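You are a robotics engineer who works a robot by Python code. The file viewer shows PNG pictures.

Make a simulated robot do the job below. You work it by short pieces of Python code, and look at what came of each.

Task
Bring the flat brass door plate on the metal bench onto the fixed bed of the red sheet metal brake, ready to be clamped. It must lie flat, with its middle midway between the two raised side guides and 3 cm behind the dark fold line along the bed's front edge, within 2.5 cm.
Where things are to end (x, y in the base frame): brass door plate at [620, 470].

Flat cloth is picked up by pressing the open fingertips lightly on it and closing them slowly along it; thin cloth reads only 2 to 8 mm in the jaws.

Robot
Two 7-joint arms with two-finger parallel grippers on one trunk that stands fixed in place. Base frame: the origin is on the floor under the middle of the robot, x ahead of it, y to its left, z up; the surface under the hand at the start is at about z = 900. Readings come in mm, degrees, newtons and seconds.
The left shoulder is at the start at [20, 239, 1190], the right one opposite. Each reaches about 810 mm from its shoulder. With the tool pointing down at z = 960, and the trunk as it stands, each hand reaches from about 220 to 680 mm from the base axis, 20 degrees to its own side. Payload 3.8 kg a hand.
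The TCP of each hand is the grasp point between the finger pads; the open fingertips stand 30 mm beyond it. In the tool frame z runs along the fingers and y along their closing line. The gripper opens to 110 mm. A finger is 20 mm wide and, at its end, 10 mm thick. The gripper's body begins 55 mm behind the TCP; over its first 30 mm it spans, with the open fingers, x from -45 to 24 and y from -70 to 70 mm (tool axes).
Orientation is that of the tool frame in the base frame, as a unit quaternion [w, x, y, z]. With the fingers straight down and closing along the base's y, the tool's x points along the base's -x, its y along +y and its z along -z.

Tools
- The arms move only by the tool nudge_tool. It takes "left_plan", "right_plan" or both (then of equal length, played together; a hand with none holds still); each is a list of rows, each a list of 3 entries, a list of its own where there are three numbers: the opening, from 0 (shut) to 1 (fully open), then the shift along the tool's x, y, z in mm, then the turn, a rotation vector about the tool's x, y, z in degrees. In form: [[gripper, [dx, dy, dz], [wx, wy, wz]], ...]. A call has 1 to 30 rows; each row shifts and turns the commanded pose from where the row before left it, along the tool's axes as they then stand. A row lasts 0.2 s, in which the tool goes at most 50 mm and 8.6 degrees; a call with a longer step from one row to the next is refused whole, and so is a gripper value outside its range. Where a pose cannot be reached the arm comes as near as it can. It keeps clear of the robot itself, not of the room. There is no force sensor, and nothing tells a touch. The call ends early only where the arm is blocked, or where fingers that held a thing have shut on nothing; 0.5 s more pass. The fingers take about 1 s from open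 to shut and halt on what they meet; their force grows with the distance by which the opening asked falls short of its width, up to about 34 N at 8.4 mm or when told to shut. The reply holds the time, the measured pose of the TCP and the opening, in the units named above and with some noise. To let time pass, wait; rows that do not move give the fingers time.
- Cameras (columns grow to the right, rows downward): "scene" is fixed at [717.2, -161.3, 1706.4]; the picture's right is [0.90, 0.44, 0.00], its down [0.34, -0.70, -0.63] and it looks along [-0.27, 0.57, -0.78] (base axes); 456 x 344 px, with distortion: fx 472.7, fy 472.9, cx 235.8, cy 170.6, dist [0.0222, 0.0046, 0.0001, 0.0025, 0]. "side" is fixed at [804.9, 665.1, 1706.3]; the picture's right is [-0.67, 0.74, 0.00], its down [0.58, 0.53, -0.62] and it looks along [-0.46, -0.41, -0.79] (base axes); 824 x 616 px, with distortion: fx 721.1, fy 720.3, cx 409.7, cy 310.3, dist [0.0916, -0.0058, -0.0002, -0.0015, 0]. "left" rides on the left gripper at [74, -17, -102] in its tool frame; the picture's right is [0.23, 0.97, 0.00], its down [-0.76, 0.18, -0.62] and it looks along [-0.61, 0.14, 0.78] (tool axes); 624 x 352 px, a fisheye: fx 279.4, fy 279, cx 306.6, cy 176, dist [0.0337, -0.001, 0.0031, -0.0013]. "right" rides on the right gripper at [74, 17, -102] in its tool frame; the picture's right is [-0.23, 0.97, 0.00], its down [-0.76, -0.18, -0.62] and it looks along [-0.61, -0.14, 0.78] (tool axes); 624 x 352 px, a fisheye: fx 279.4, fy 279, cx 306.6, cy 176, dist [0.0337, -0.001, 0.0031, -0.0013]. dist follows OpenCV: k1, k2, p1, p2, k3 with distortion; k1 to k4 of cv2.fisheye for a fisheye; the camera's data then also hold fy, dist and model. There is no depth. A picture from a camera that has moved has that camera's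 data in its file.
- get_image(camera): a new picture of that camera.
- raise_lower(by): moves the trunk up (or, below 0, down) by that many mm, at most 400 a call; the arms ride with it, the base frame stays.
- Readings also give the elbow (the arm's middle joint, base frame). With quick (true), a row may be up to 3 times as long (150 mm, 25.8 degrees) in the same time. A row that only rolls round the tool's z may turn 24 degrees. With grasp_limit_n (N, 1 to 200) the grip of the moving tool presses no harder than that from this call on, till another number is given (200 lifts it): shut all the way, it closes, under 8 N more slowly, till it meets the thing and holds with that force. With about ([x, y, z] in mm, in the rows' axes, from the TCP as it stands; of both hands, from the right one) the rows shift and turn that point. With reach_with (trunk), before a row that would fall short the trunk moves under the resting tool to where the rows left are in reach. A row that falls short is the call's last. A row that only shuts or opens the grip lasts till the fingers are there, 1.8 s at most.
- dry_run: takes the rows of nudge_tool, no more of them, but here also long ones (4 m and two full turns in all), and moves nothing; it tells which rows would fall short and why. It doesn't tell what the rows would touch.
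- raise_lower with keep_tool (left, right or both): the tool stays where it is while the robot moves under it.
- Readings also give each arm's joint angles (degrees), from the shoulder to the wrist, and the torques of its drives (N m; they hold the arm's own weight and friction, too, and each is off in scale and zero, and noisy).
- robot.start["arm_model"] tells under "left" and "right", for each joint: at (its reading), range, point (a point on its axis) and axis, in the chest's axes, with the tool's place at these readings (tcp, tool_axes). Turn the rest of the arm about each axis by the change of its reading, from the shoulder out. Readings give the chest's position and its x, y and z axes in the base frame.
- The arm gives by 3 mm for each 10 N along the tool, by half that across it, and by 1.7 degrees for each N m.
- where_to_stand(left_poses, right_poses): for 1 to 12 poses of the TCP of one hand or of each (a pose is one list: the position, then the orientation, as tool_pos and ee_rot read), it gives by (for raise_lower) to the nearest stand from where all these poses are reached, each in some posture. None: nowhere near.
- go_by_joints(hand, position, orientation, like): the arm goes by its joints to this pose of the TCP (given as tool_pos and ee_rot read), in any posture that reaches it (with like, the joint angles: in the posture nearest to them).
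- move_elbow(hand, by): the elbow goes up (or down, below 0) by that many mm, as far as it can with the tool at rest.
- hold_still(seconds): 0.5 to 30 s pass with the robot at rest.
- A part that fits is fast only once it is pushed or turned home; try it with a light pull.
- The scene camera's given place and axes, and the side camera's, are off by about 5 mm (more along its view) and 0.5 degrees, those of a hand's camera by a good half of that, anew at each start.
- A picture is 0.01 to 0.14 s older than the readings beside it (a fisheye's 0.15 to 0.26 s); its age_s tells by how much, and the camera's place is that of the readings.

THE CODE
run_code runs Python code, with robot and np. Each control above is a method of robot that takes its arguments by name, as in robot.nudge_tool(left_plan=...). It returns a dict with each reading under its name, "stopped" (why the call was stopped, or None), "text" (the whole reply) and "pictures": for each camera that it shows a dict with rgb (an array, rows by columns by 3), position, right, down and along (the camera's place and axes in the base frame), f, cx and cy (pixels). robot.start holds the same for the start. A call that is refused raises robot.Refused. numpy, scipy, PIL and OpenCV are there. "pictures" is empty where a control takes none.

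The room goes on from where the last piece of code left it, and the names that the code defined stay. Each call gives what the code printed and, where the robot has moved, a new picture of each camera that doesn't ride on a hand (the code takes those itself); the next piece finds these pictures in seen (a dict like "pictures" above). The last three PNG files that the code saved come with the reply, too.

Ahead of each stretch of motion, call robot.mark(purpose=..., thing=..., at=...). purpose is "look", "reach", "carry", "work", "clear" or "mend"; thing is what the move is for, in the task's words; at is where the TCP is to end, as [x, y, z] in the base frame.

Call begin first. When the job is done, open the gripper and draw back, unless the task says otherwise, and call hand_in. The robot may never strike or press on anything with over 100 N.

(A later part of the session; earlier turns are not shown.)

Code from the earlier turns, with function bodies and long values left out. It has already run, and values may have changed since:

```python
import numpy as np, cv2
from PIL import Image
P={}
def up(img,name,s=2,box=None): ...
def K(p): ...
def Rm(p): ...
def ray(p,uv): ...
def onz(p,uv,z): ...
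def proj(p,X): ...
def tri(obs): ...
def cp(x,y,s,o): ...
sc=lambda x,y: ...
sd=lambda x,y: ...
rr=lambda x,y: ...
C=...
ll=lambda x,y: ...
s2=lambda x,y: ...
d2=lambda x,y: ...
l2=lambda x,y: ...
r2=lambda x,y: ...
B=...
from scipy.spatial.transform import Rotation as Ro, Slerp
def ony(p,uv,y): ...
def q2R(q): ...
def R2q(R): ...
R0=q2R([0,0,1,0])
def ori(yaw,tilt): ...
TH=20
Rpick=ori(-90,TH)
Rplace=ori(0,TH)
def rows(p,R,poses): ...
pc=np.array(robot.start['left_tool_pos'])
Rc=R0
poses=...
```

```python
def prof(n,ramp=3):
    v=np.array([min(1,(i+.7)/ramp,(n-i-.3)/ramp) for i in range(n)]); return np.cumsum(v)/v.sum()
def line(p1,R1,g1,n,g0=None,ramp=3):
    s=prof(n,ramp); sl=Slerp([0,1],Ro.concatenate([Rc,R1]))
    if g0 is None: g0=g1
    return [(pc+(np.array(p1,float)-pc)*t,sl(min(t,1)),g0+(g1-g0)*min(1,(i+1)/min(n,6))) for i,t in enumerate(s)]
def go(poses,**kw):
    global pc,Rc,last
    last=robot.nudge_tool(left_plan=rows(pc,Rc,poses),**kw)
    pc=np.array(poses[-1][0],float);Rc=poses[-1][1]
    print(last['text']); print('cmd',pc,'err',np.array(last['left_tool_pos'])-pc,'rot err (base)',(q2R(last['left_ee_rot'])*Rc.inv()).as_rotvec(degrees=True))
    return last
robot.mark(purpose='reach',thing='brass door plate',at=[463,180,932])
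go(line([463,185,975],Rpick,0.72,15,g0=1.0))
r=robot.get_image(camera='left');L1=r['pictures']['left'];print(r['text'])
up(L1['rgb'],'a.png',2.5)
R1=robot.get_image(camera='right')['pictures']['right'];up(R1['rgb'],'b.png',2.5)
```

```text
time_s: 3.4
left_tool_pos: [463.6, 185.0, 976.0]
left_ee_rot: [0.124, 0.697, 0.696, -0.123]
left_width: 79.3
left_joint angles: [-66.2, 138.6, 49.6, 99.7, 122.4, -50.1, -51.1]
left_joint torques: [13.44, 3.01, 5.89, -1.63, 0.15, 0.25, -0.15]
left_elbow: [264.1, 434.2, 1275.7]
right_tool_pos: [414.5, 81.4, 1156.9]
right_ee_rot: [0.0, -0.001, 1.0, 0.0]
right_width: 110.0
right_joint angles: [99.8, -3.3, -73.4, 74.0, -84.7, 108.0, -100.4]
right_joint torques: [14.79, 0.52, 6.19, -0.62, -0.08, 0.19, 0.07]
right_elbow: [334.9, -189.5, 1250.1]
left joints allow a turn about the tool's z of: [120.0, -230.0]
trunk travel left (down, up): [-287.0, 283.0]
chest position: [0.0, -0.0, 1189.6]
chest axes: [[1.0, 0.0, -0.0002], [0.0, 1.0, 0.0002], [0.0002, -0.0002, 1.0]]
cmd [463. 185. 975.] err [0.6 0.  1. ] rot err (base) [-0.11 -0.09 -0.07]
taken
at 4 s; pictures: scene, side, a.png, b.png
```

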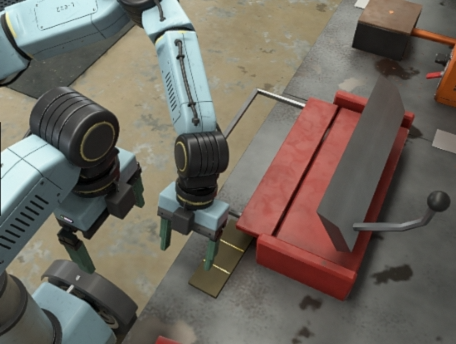

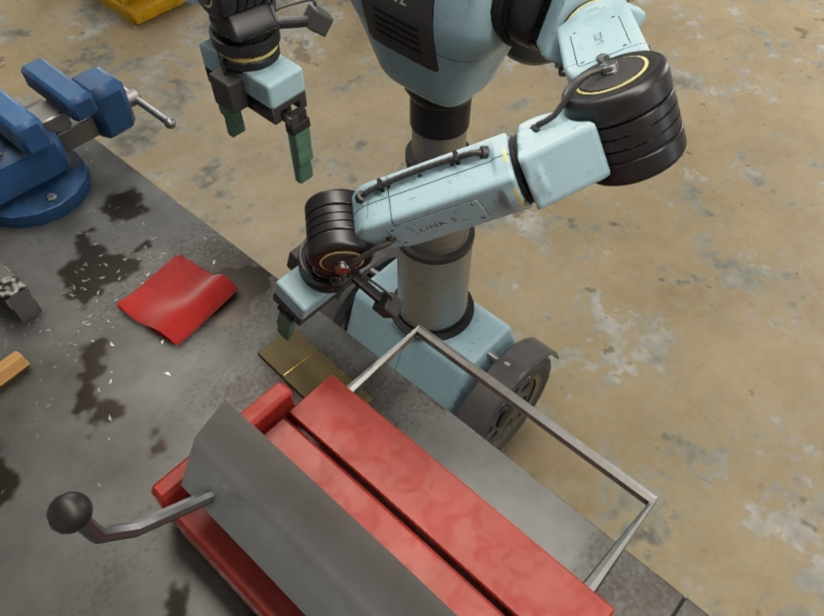

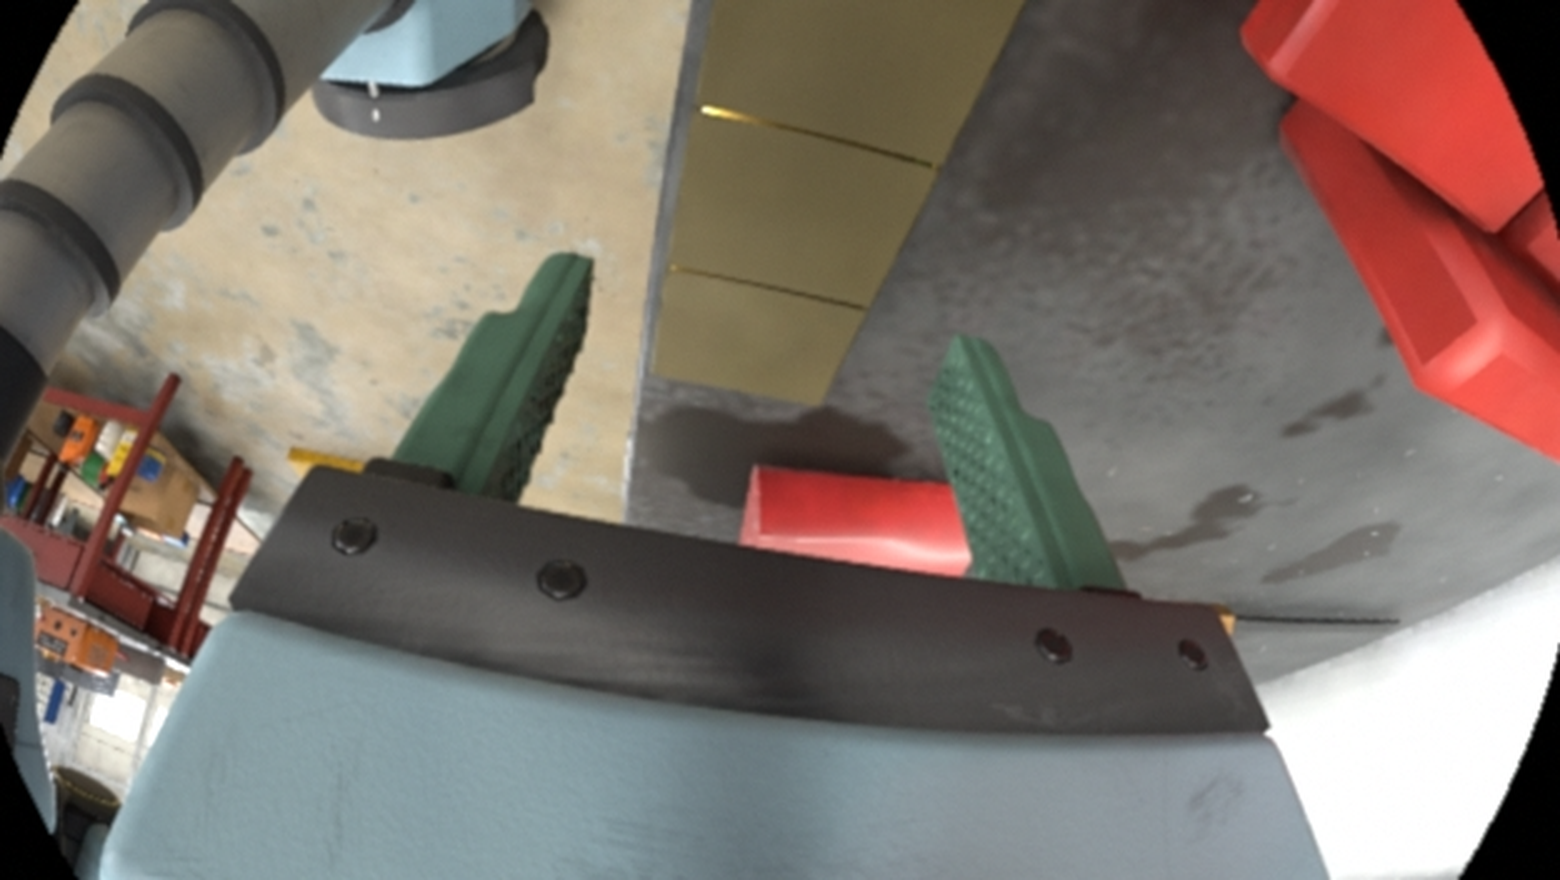

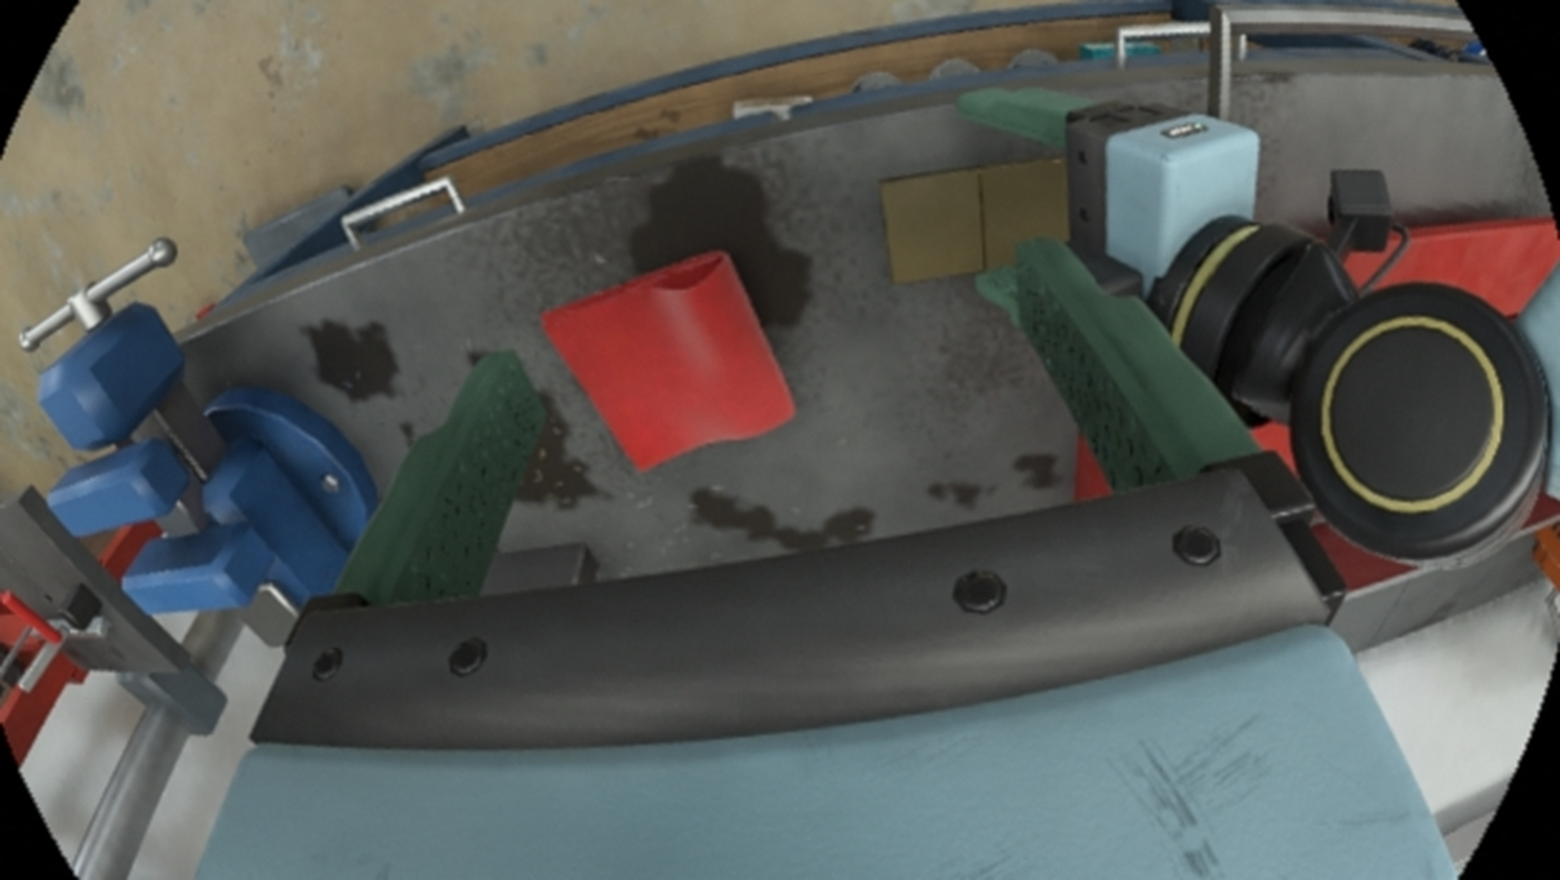

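```python
Q={}
for c in ['left','right','scene','side']:
    Q[c]=robot.get_image(camera=c)['pictures'][c]
L2=robot.get_image(camera='left')['pictures']['left']
print(np.abs(L2['rgb'].astype(float)-Q['left']['rgb']).mean(), np.abs(L1['rgb'].astype(float)-Q['left']['rgb']).mean())
print(L1['position'],Q['left']['position'],L2['position'])
up(L2['rgb'],'a.png',2.5)
up(Q['side']['rgb'],'b.png',7,(240,290,400,430))
up(Q['right']['rgb'],'c.png',8,(330,20,480,135))
```

```text
4.501980441433567 8.645153457653457
[ 447.7  289.9 1047.4] [ 447.2  290.1 1047.4] [ 447.2  290.1 1047.4]
at 4 s; pictures: a.png, b.png, c.png
```

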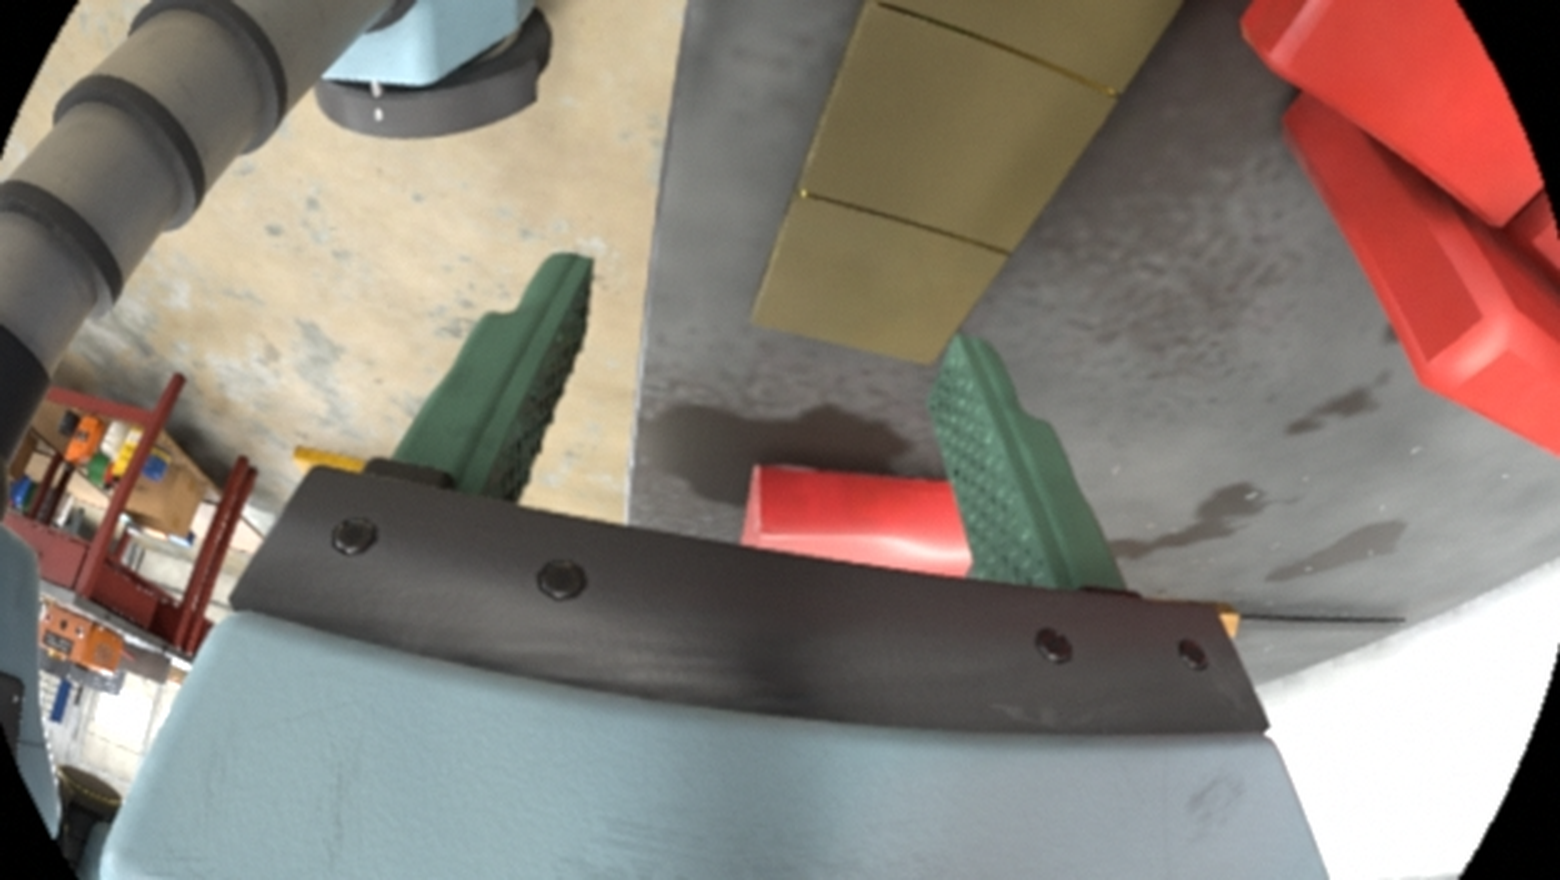

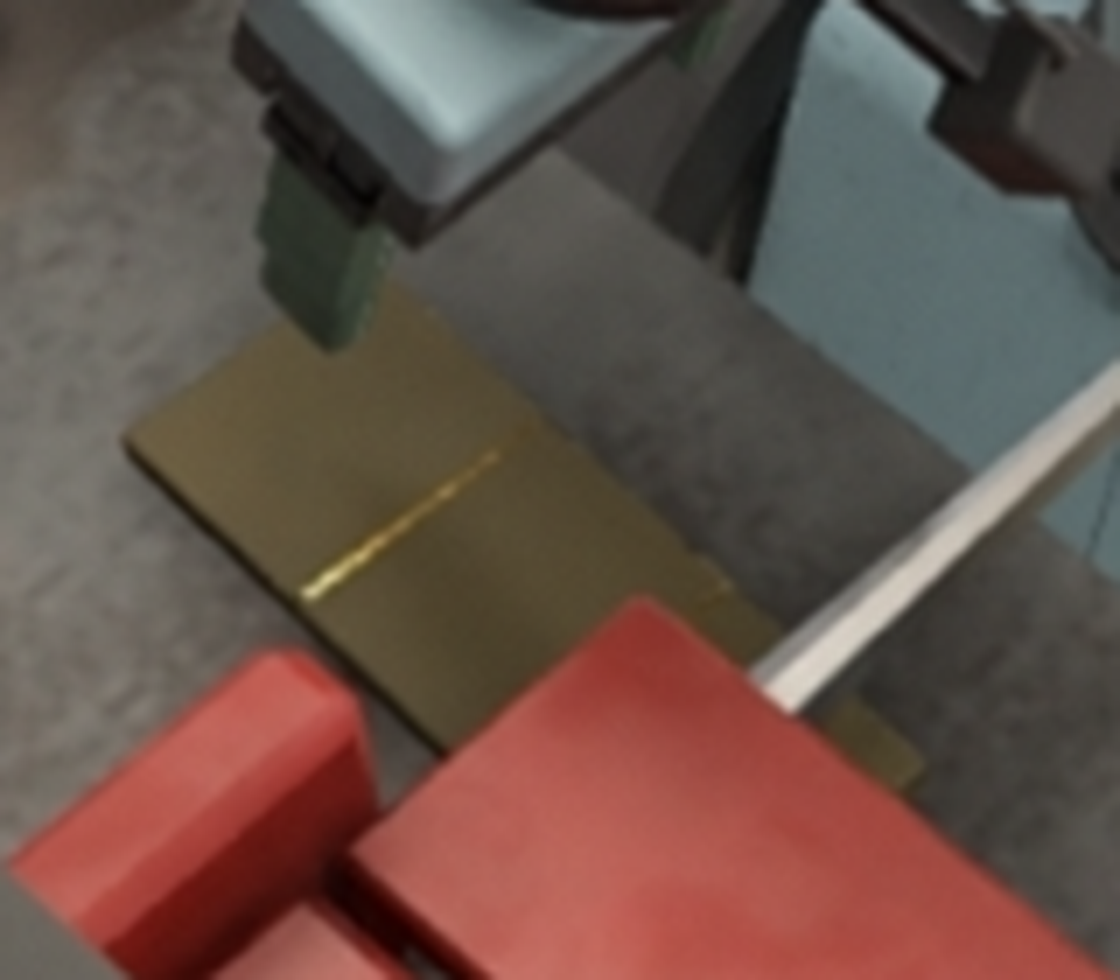

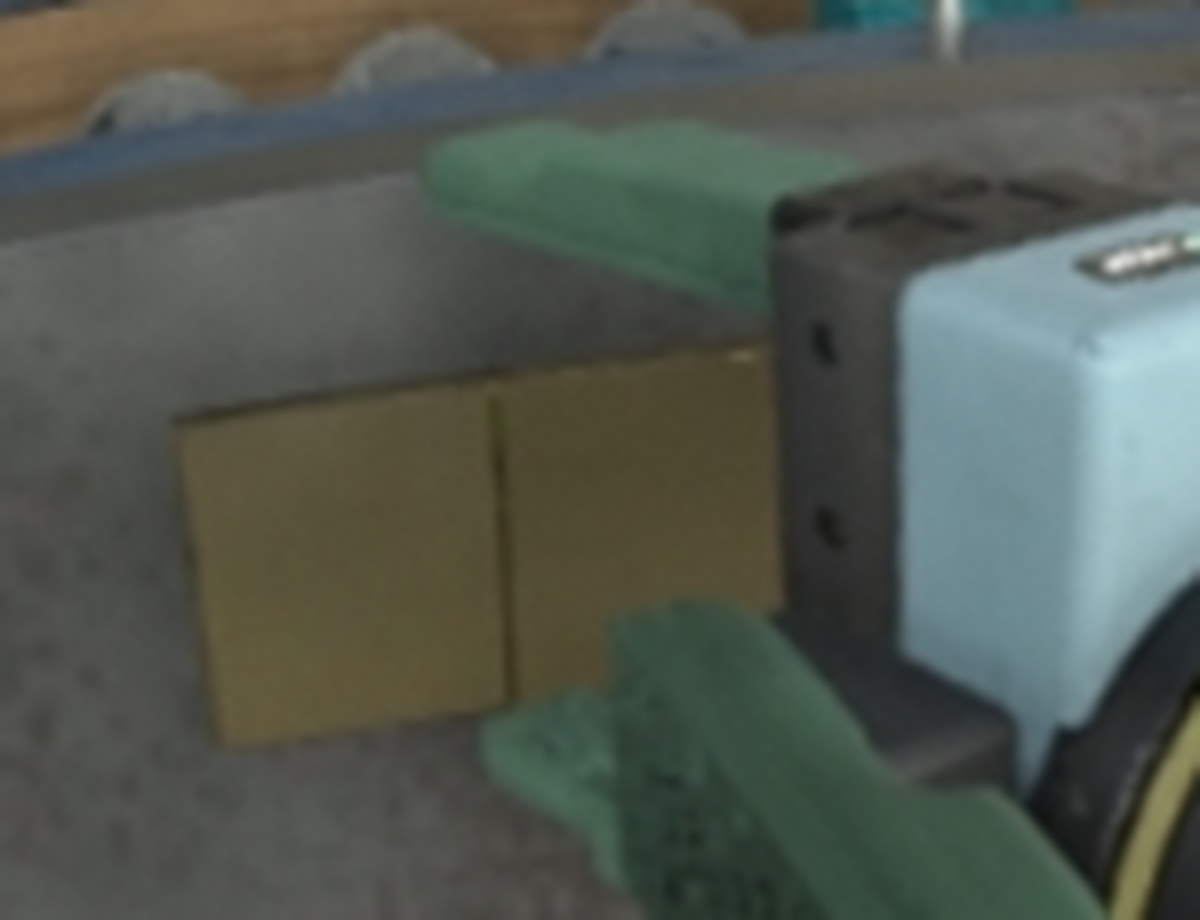

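```python
l3=lambda x,y:(L2,cp(x,y,2.5,(0,0)))
r3=lambda x,y:(Q['right'],cp(x,y,8,(330,20)))
d3=lambda x,y:(Q['side'],cp(x,y,7,(240,290)))
pts={'nr':l3(752,321),'fr':l3(931,366),'n1':l3(798,191),'f1':l3(1013,255),'n2':l3(868,0),'f2':l3(1120,96)}
for z in [900,903,906]:
    X={k:onz(*o,z) for k,o in pts.items()}
    print(z,X)
    print(' widths',[np.linalg.norm(X[a]-X[b]).round(1) for a,b in [('nr','fr'),('n1','f1'),('n2','f2'),('nr','n1'),('n1','n2'),('fr','f1'),('f1','f2')]])
print(tri([pts['nr'],r3(177,425)]),tri([pts['fr'],r3(220,748)]),tri([pts['n1'],r3(490,378)]),tri([pts['f1'],r3(513,708)]))
print('leaf corner',tri([l3(1275,78),r2(930,209)]), 'guide top corner',tri([l3(1490,330),d2(628,210)]),'guide foot',onz(*l3(1285,120),900))
# fingertips, as predicted
tp=np.array(last['left_tool_pos']);tR=q2R(last['left_ee_rot'])
def overlay(p,X,s,box,name):
    im=Image.fromarray(p['rgb']).crop(box);im=np.array(im.resize((int(im.width*s),int(im.height*s)),Image.LANCZOS))
    for u in proj(p,X): cv2.circle(im,(int((u[0]+.5-box[0])*s),int((u[1]+.5-box[1])*s)),3,(255,255,0),-1)
    Image.fromarray(im).save(name)
w=last['left_width']/2
tips=[tp+tR.apply([x,sy*y,30]) for x in(-10,10) for y in (w,w+10) for sy in(-1,1)]
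body=[tp+tR.apply([24,y,-55]) for y in range(-60,61,10)]
overlay(L2,tips+body,4,(170,70,470,260),'a.png')
overlay(Q['right'],tips,8,(330,20,480,135),'b.png')
overlay(Q['scene'],tips,8,(145,170,285,310),'c.png')
```

```text
900 {'nr': array([466.86, 122.99, 900.  ]), 'fr': array([529.58, 119.6 , 900.  ]), 'n1': array([468.17, 177.49, 900.  ]), 'f1': array([531.84, 174.97, 900.  ]), 'n2': array([469.48, 233.37, 900.  ]), 'f2': array([532.79, 231.71, 900.  ])}
 widths [np.float64(62.8), np.float64(63.7), np.float64(63.3), np.float64(54.5), np.float64(55.9), np.float64(55.4), np.float64(56.7)]
903 {'nr': array([466.46, 126.4 , 903.  ]), 'fr': array([527.91, 123.07, 903.  ]), 'n1': array([467.74, 179.78, 903.  ]), 'f1': array([530.12, 177.31, 903.  ]), 'n2': array([469.02, 234.53, 903.  ]), 'f2': array([531.04, 232.89, 903.  ])}
 widths [np.float64(61.5), np.float64(62.4), np.float64(62.0), np.float64(53.4), np.float64(54.8), np.float64(54.3), np.float64(55.6)]
906 {'nr': array([466.06, 129.8 , 906.  ]), 'fr': array([526.23, 126.54, 906.  ]), 'n1': array([467.31, 182.07, 906.  ]), 'f1': array([528.39, 179.65, 906.  ]), 'n2': array([468.57, 235.68, 906.  ]), 'f2': array([529.3 , 234.08, 906.  ])}
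 widths [np.float64(60.3), np.float64(61.1), np.float64(60.8), np.float64(52.3), np.float64(53.6), np.float64(53.2), np.float64(54.4)]
(array([463.6, 129.5, 904.5]), array([2.7, 2.7])) (array([523.1, 128.3, 906.4]), array([2.6, 2.6])) (array([464.7, 182.3, 904.9]), array([2.8, 2.8])) (array([524.9, 181.3, 907.2]), array([2.4, 2.4]))
leaf corner (array([511.6, 267.8, 958.8]), array([5.8, 5.8])) guide top corner (array([569.6, 255.7, 987. ]), array([6.7, 6.7])) guide foot [577.22 245.81 900.  ]
at 4 s; pictures: a.png, b.png, c.png
```

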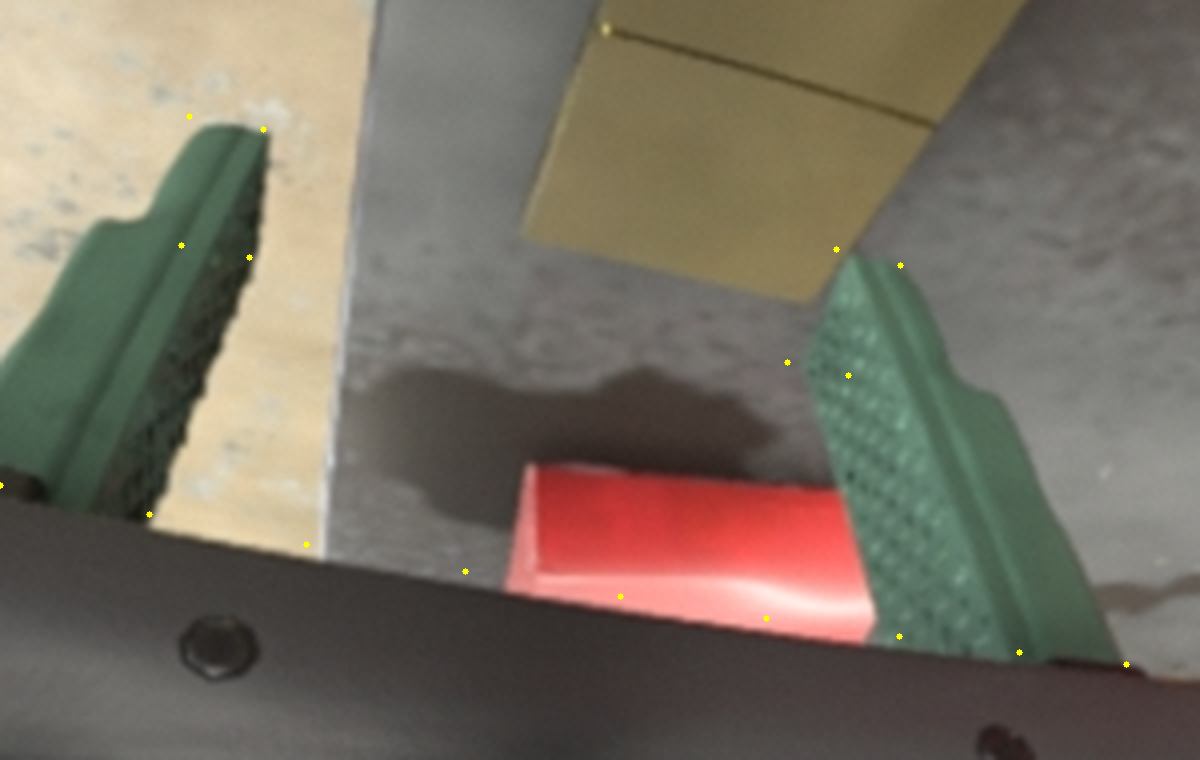

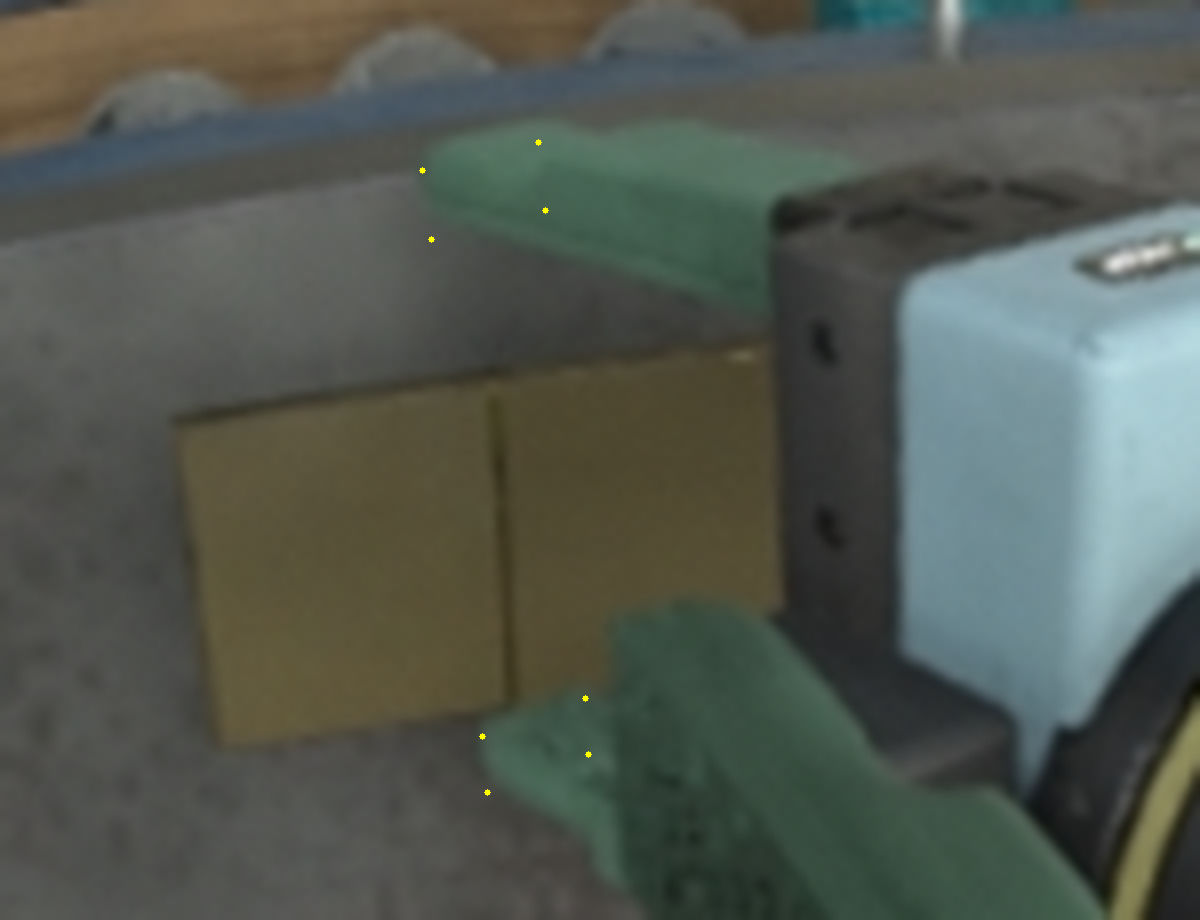

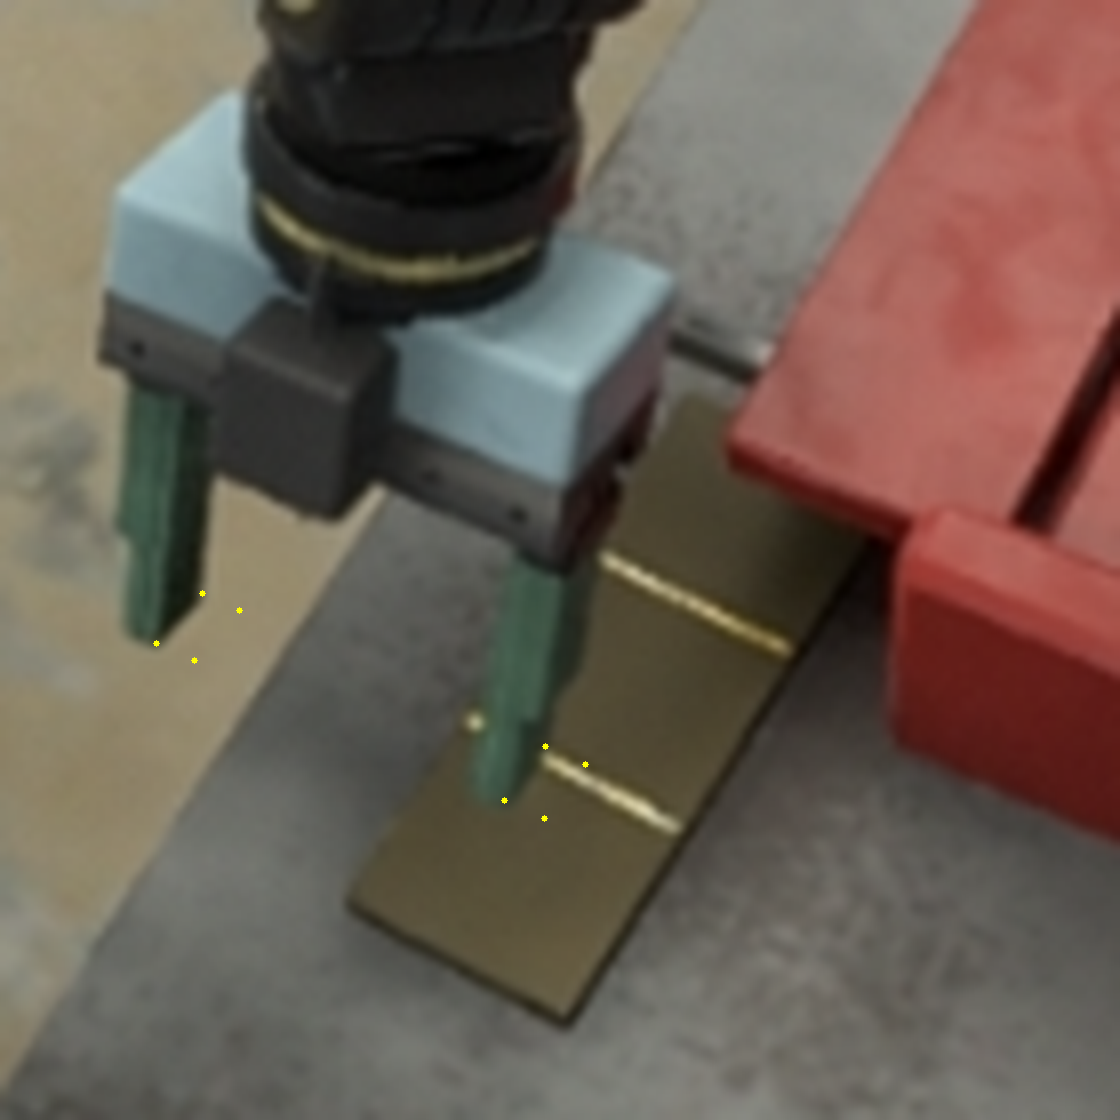

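```python
def intool(p,uv,axis,val):
    o=tR.inv().apply(p['position']-tp);d=tR.inv().apply(ray(p,uv));return o+d*(val-o[axis])/d[axis]
print('rail corners',intool(*l3(313,466),0,24),intool(*l3(1217,606),0,24),intool(*l3(313,466),2,-55),intool(*l3(1217,606),2,-55))
c3=lambda x,y:(Q['scene'],cp(x,y,8,(145,170)))
print('rail in scene',intool(*c3(100,357),2,-55),intool(*c3(560,563),2,-55))
def avg(c,n=6):
    ps=[robot.get_image(camera=c)['pictures'][c] for i in range(n)]
    p=dict(ps[-1]);p['rgb']=np.mean([q['rgb'] for q in ps],0).round().astype(np.uint8);return p
A={c:avg(c,4) for c in ['left','right','scene','side']}
up(A['left']['rgb'],'a.png',6,(470,0,624,200))
up(A['left']['rgb'],'b.png',5,(205,0,485,185))
up(A['side']['rgb'],'c.png',6,(140,370,350,540))
```

```text
rail corners [ 24.   -52.17 -56.6 ] [ 24.    55.09 -56.06] [ 22.28 -53.4  -55.  ] [ 22.87  56.7  -55.  ]
rail in scene [-22.6  -62.48 -55.  ] [-24.98  48.99 -55.  ]
at 4 s; pictures: a.png, b.png, c.png
```

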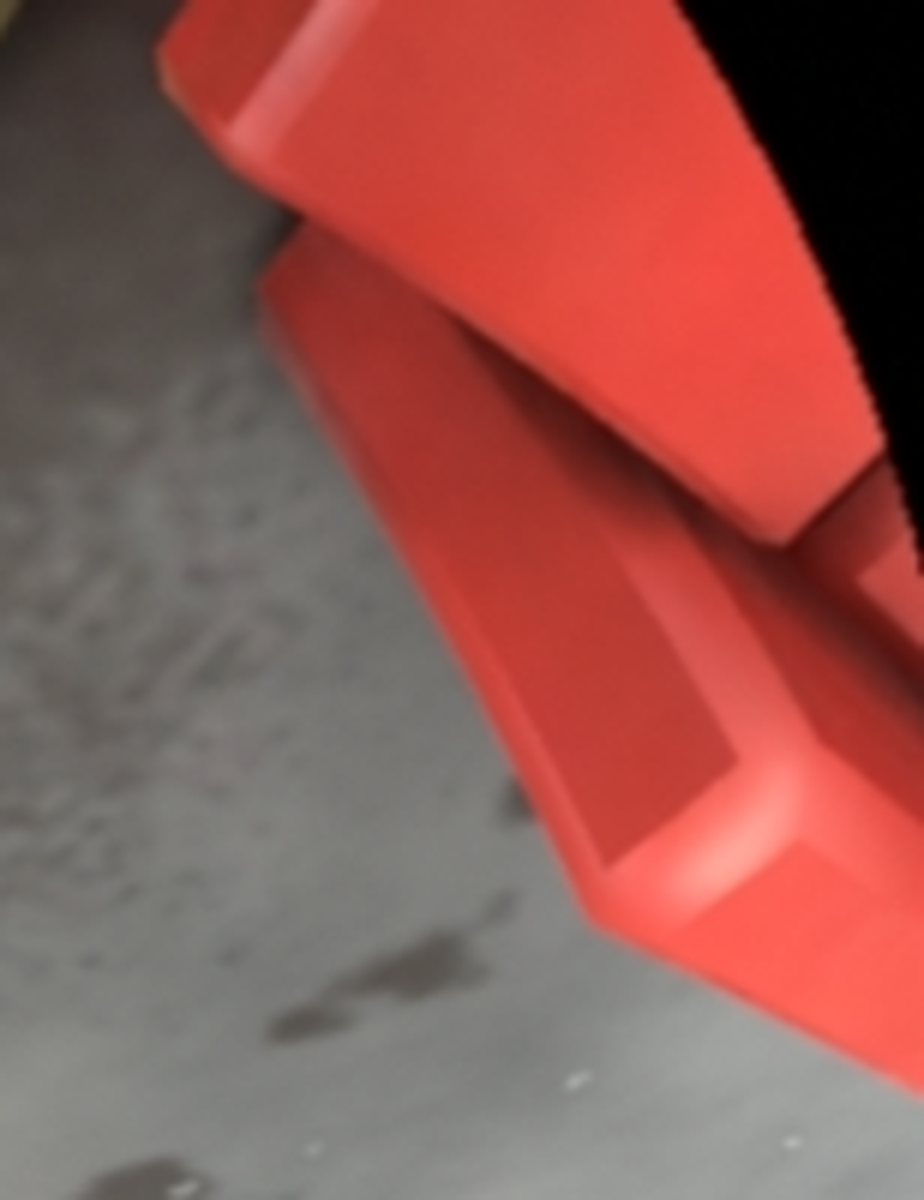

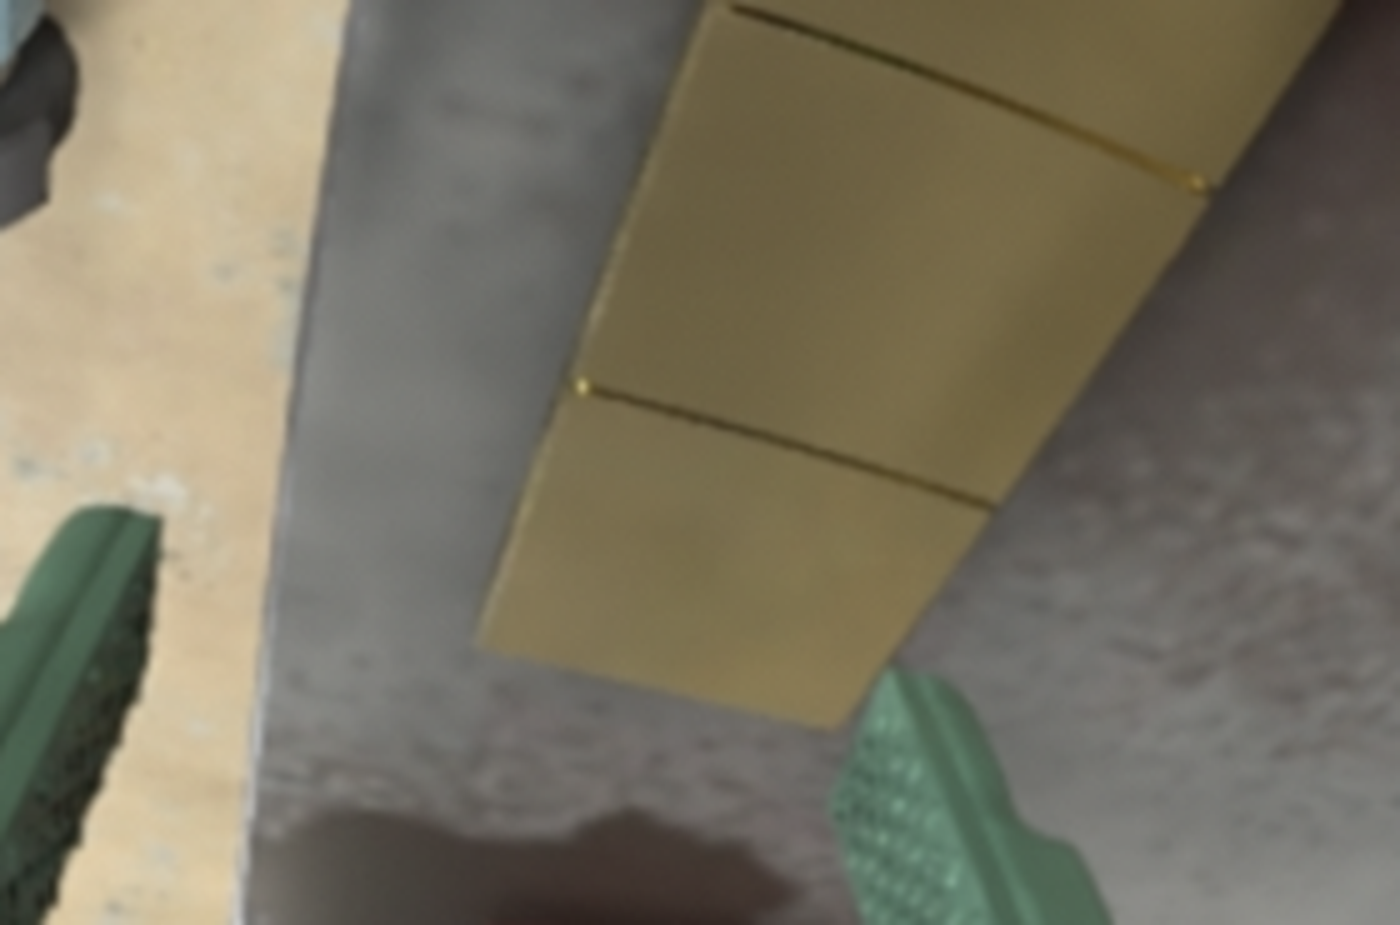

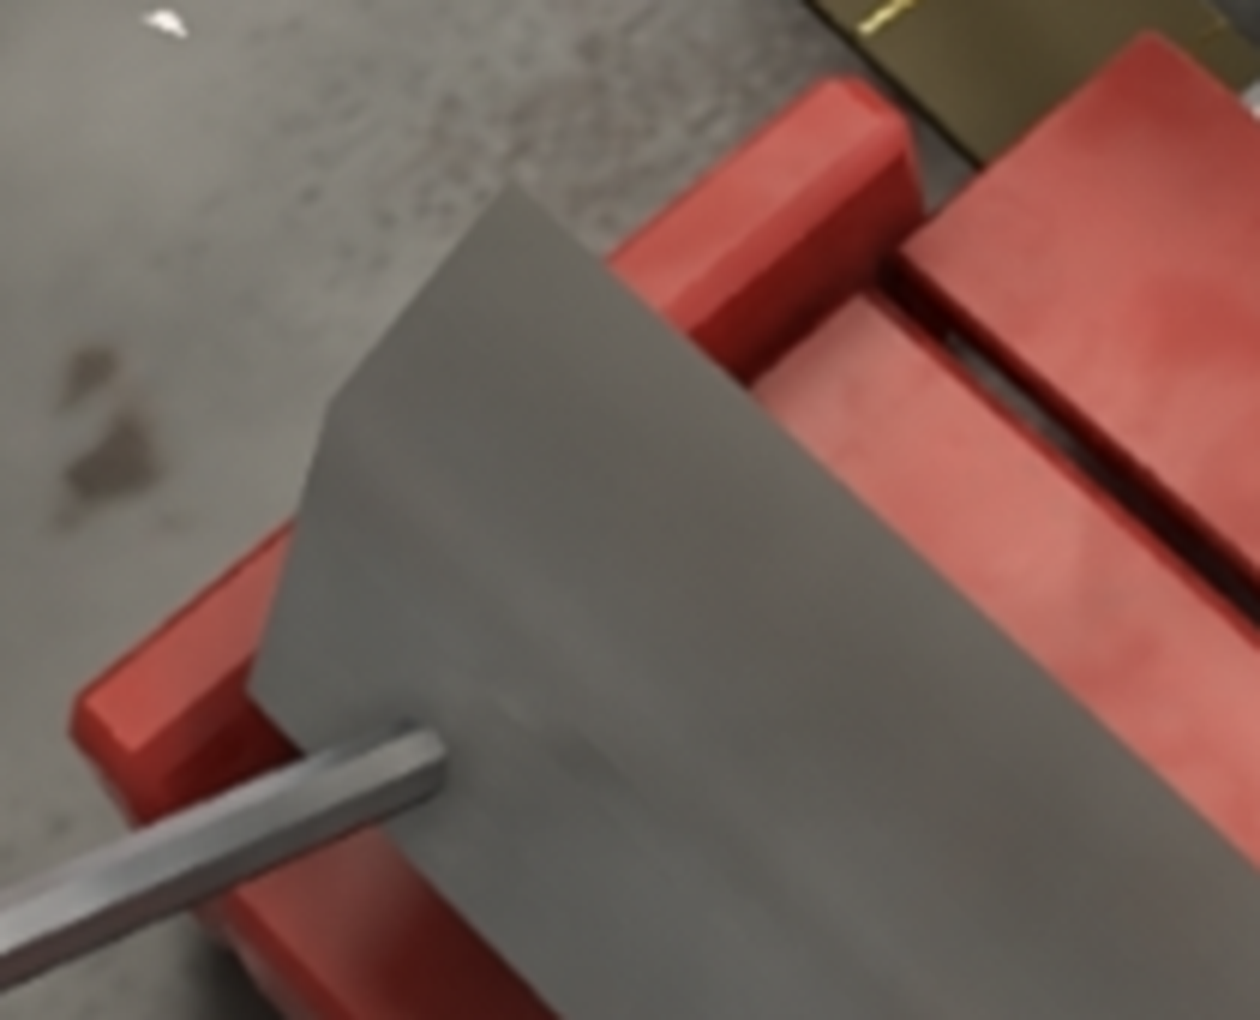

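```python
from scipy.optimize import least_squares
la=lambda x,y:(A['left'],cp(x,y,6,(470,0)))
lb=lambda x,y:(A['left'],cp(x,y,5,(205,0)))
dc=lambda x,y:(A['side'],cp(x,y,6,(140,370)))
for D in (P,Q,A):
    for c in D: D[c]['name']=c
L1['name']=L2['name']='left'
names=['scene','side','left','right']
def corr(p,x):
    i=names.index(p['name']);v=x[6*i:6*i+6];R=Rm(p);R2=R@Ro.from_rotvec(v[3:],degrees=True).as_matrix()
    q=dict(p);q['position']=p['position']+R@v[:3];q['right'],q['down'],q['along']=R2.T;return q
free={'handle_r':B['handle_r'],'handle_l':B['handle_l'],'beam_edge':[s2(710,735),dc(513,175)],'beam_back':[s2(880,933),dc(247,690)],'knob':B['knob'],
'leaf_nr':[c3(728,440),dc(1150,28),r2(932,211),la(250,185)],
'leaf_fr':[dc(897,250),la(783,548)],
'guide_top_in':[la(803,843),dc(893,115)],
'bed_fr':[la(858,578),dc(862,293)],
}
known=[(tp+tR.apply([10,-w-.5,30]),lb(163,516)),(tp+tR.apply([10,w+.5,30]),lb(886,664)),
(tp+tR.apply([23,-55,-55]),l3(313,466)),(tp+tR.apply([23,55,-55]),l3(1217,606)),
(tp+tR.apply([-23,-55,-55]),c3(100,357)),(tp+tR.apply([-23,55,-55]),c3(560,563)),
(tp+tR.apply([-10,-w-.5,30]),c3(160,648)),(tp+tR.apply([-10,w+10,30]),c3(510,808)),
(tp+tR.apply([-10,-w-.5,30]),r3(425,212)),(tp+tR.apply([-10,w+.5,30]),r3(478,728)),
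(tp+tR.apply([10,w+10,30]),d3(332,357)),(tp+tR.apply([23,55,-55]),d3(415,248)),(tp+tR.apply([-23,55,-55]),d3(232,58))]
new={(-1,-3):[lb(478,647),r3(177,425),c3(347,900)],(1,-3):[lb(838,732),r3(220,748),d3(122,438),c3(567,1020)],
(-1,-1):[lb(572,383),r3(490,382)],(1,-1):[lb(1000,509),r3(513,708),d3(297,601),c3(683,832)],
(-1,1):[lb(712,0)],(1,1):[lb(1218,191),c3(793,653)],(-1,3):[d3(925,765)]}
old={(-1,-3):C['near_right'],(1,-3):C['far_right'],(1,3):C['far_left'],(-1,3):C['near_left']}
fk=list(free)
x0=np.r_[np.zeros(24),463,175,0,497,208,-1.5,904,60,160,np.concatenate([tri(free[k])[0] for k in fk])]
def pl(x,o,k): 
    a=np.radians(x[o+2]);u=k[0]*x[31]/2;v=k[1]*x[32]/6
    return [x[o]+u*np.cos(a)-v*np.sin(a),x[o+1]+u*np.sin(a)+v*np.cos(a),x[30]]
def res(x):
    r=[x[:24]/np.r_[[4,4,7,.4,.4,.4]*2,[2,2,3,.25,.25,.25]*2]]
    e=lambda X,o,s:(proj(corr(o[0],x),X)[0]-o[1])/s
    for X,o in known: r.append(e(X,o,2.0 if o[0]['name']=='left' else .8))
    for k in new:
        for o in new[k]: r.append(e(pl(x,27,k),o,.5))
    for k in old:
        for o in old[k]: r.append(e(pl(x,24,k),o,.5))
    for i,k in enumerate(fk):
        for o in free[k]: r.append(e(x[33+3*i:36+3*i],o,1))
    return np.concatenate(r)
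S=least_squares(res,x0,loss='soft_l1');xs=S.x;sd_=np.sqrt(np.diag(np.linalg.inv(S.jac.T@S.jac)))
print(xs[:24].reshape(4,6));print(xs[24:33],sd_[24:33]);print(np.sqrt(np.mean(res(xs)**2)))
for i,k in enumerate(fk): print(k,xs[33+3*i:36+3*i],sd_[33+3*i:36+3*i])
cz=lambda o,z:onz(corr(o[0],xs),o[1],z)
print('leaf nl',tri([(corr(p,xs),u) for p,u in B['leaf_nl']]),'guide L',cz(s2(835,212),950),'guide foot',cz(la(258,300),900),cz(c3(893,740),900))
```

```text
[[  4.02   0.88 -10.4   -0.01   0.19  -0.03]
 [ -3.1    6.41   3.07   0.07   0.01  -0.2 ]
 [ -0.38  -0.94  -1.34  -0.08  -0.32  -0.18]
 [  0.47   1.98   0.11  -0.18   0.08  -0.04]]
[463.57 173.77  -0.08 496.3  209.83  -1.62 907.18  60.14 160.2 ] [0.57 0.67 0.25 0.51 0.56 0.24 0.79 0.37 0.7 ]
5.06524991576951
handle_r [387.4  299.03 952.17] [0.93 1.02 1.58]
handle_l [386.26 639.06 948.86] [1.74 1.96 2.79]
beam_edge [ 653.95  277.49 1079.05] [1.53 1.76 2.66]
beam_back [ 727.7   278.21 1004.49] [1.45 1.71 2.8 ]
knob [ 814.59  317.92 1156.12] [1.69 2.06 2.72]
leaf_nr [516.69 270.22 959.91] [1.08 0.85 1.45]
leaf_fr [584.38 271.64 959.43] [1.24 0.9  1.05]
guide_top_in [573.13 262.61 986.05] [1.23 0.86 0.88]
bed_fr [595.33 274.18 959.75] [1.3  0.93 1.04]
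leaf nl (array([515.3, 669.2, 950.9]), array([1., 1.])) guide L [594.87 669.83 950.  ] guide foot [575.46 245.17 900.  ] [572.23 241.86 900.  ]
at 4 s; pictures: none, as the robot has not moved
```

```python
e=lambda X,o:(o[0]['name'],(proj(corr(o[0],xs),X)[0]-o[1]).round(1))
for X,o in known: print('known',e(X,o))
for k in new: print('new',k,[e(pl(xs,27,k),o) for o in new[k]])
for k in old: print('old',k,[e(pl(xs,24,k),o) for o in old[k]])
for i,k in enumerate(fk): print(k,[e(xs[33+3*i:36+3*i],o) for o in free[k]])
from scipy.ndimage import map_coordinates
def prof_edge(p,a,b,dzs):
    q=corr(p,xs);out=[]
    for dz in dzs:
        X=np.linspace(a,b,60)[8:-8]+[0,0,dz];u=proj(q,X)
        out.append([map_coordinates(p['rgb'][...,c].astype(float),[u[:,1],u[:,0]],order=1).mean() for c in range(3)])
    return np.array(out)
dzs=np.arange(8,-15,-1)
a=prof_edge(P['side'],pl(xs,24,(1,-3)),pl(xs,24,(1,1)),dzs);b=prof_edge(P['left'],pl(xs,24,(-1,3)),pl(xs,24,(1,3)),dzs);c=prof_edge(A['right'],pl(xs,27,(-1,-3)),pl(xs,27,(-1,-1)),dzs)
print(np.c_[dzs,a,b,c].round(0))
```

```text
known ('left', array([0.3, 0.7]))
known ('left', array([-0.5,  1.6]))
known ('left', array([ 0.1, -0.6]))
known ('left', array([-3.4,  1.6]))
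known ('scene', array([0.7, 0.5]))
known ('scene', array([ 0. , -0.9]))
known ('scene', array([ 1. , -0.1]))
known ('scene', array([ 0.8, -0.5]))
known ('right', array([0. , 0.6]))
known ('right', array([-0.1, -0.9]))
known ('side', array([-0.3,  0.9]))
known ('side', array([-0.3,  1. ]))
known ('side', array([-0.6,  0.4]))
new (-1, -3) [('left', array([-0.2,  0.1])), ('right', array([0.6, 0.6])), ('scene', array([-10.5,   4. ]))]
new (1, -3) [('left', array([0.4, 0.1])), ('right', array([0.4, 0.4])), ('side', array([ -0.3, -12.1])), ('scene', array([-9.4,  3.5]))]
new (-1, -1) [('left', array([-0. , -0.2])), ('right', array([1.1, 0.3]))]
new (1, -1) [('left', array([ 0.4, -0.6])), ('right', array([ 0.5, -0.1])), ('side', array([  0.4, -12.6])), ('scene', array([-9.7,  2.7]))]
new (-1, 1) [('left', array([ 0.3, -0.2]))]
new (1, 1) [('left', array([-0.1,  0.2])), ('scene', array([-10.1,   2.4]))]
new (-1, 3) [('side', array([  0.2, -16.3]))]
old (-1, -3) [('scene', array([ 0.6, -0.2])), ('side', array([0.1, 0.2])), ('right', array([-1.2, -0.1])), ('left', array([-0. ,  0.5]))]
old (1, -3) [('scene', array([ 1.3, -0.3])), ('side', array([0.1, 0.5])), ('right', array([-1.4, -1. ])), ('left', array([-0.1, -0.4]))]
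old (1, 3) [('scene', array([ 1. , -0.8])), ('side', array([-0.7,  0.7])), ('right', array([-1.1, -0.2])), ('left', array([ 0.1, -0.1]))]
old (-1, 3) [('scene', array([-0.1, -0.7])), ('side', array([ 0.8, -0.3])), ('right', array([-0.2, -0.3])), ('left', array([-0.6,  0.8]))]
handle_r [('scene', array([ 0.6, -0.4])), ('side', array([ 0.5, -0.1])), ('left', array([-0.2, -0. ])), ('right', array([-0.5,  0.2]))]
handle_l [('scene', array([-2.2, -0.4])), ('side', array([-0.2,  0.3])), ('left', array([-0. ,  0.2]))]
beam_edge [('scene', array([-1.1, -0.5])), ('side', array([-0.4,  0.4]))]
beam_back [('scene', array([0.5, 0.3])), ('side', array([ 0.3, -0.2]))]
knob [('scene', array([0.3, 0.1])), ('side', array([ 0.1, -0.1]))]
leaf_nr [('scene', array([ 1. , -1.6])), ('side', array([-0.8,  0.2])), ('right', array([2. , 4.5])), ('left', array([-0.8, -0.1]))]
leaf_fr [('side', array([0.2, 0.2])), ('left', array([-0. ,  0.1]))]
guide_top_in [('left', array([-0.,  0.])), ('side', array([0., 0.]))]
bed_fr [('left', array([-0.1,  0.2])), ('side', array([0.3, 0.3]))]
[[  8. 105.  92.  64. 141. 127.  87.  90.  84.  61.]
 [  7. 105.  92.  64. 141. 127.  88.  91.  85.  61.]
 [  6. 104.  91.  64. 140. 126.  88.  90.  85.  62.]
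 [  5. 102.  90.  63. 137. 123.  86.  90.  85.  62.]
 [  4.  99.  87.  61. 134. 121.  85.  90.  84.  62.]
 [  3.  93.  82.  58. 131. 118.  83.  89.  84.  62.]
 [  2.  87.  76.  53. 126. 114.  80.  87.  83.  61.]
 [  1.  78.  68.  46. 118. 106.  75.  85.  81.  60.]
 [  0.  68.  58.  39. 110.  99.  69.  82.  78.  59.]
 [ -1.  58.  49.  31. 102.  92.  64.  78.  75.  56.]
 [ -2.  48.  40.  25.  96.  86.  61.  74.  71.  54.]
 [ -3.  41.  34.  20.  91.  82.  59.  70.  67.  51.]
 [ -4.  38.  31.  19.  86.  78.  57.  67.  64.  50.]
 [ -5.  39.  33.  22.  81.  74.  55.  65.  63.  49.]
 [ -6.  43.  38.  29.  80.  74.  57.  64.  62.  50.]
 [ -7.  51.  46.  38.  82.  76.  61.  64.  63.  52.]
 [ -8.  59.  55.  48.  83.  78.  66.  66.  65.  55.]
 [ -9.  66.  63.  56.  85.  80.  70.  68.  68.  59.]
 [-10.  73.  69.  63.  86.  82.  73.  71.  71.  63.]
 [-11.  77.  73.  68.  88.  84.  76.  73.  74.  67.]
 [-12.  79.  76.  71.  89.  86.  79.  75.  76.  70.]
 [-13.  81.  78.  72.  91.  88.  82.  77.  78.  73.]
 [-14.  82.  79.  73.  92.  89.  84.  78.  79.  74.]]
at 4 s; pictures: none, as the robot has not moved
```

```python
last=robot.hold_still(seconds=0.7);print(last['text'])
Z={c:avg(c,3) for c in names}
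for c in Z: Z[c]['name']=c; print(c,Z[c]['age_s'])
up(Z['left']['rgb'],'a.png',4,(280,0,624,200))
up(Z['scene']['rgb'],'b.png',8,(165,180,305,320))
up(Z['right']['rgb'],'c.png',8,(330,40,480,155))
```

```text
time_s: 4.5
left_tool_pos: [463.1, 185.4, 976.2]
left_ee_rot: [0.124, 0.695, 0.697, -0.124]
left_width: 79.3
left_joint angles: [-66.1, 138.5, 49.6, 99.8, 122.3, -50.1, -51.0]
left_joint torques: [13.39, 3.11, 5.97, -1.78, 0.13, 0.29, -0.14]
left_elbow: [263.8, 435.6, 1274.5]
right_tool_pos: [414.3, 81.5, 1156.9]
right_ee_rot: [0.0, -0.001, 1.0, 0.0]
right_width: 110.0
right_joint angles: [99.8, -3.3, -73.4, 74.0, -84.7, 108.0, -100.4]
right_joint torques: [15.02, 0.34, 6.4, -0.46, -0.09, 0.21, 0.06]
right_elbow: [334.9, -189.5, 1250.1]
trunk travel left (down, up): [-287.0, 283.0]
chest position: [-0.2, 0.2, 1189.6]
chest axes: [[1.0, 0.0, 0.0], [0.0, 1.0, 0.0], [0.0, 0.0, 1.0]]
scene 0.015
side 0.028
left 0.203
right 0.206
at 4 s; pictures: scene, side, a.png, b.png, c.png
```

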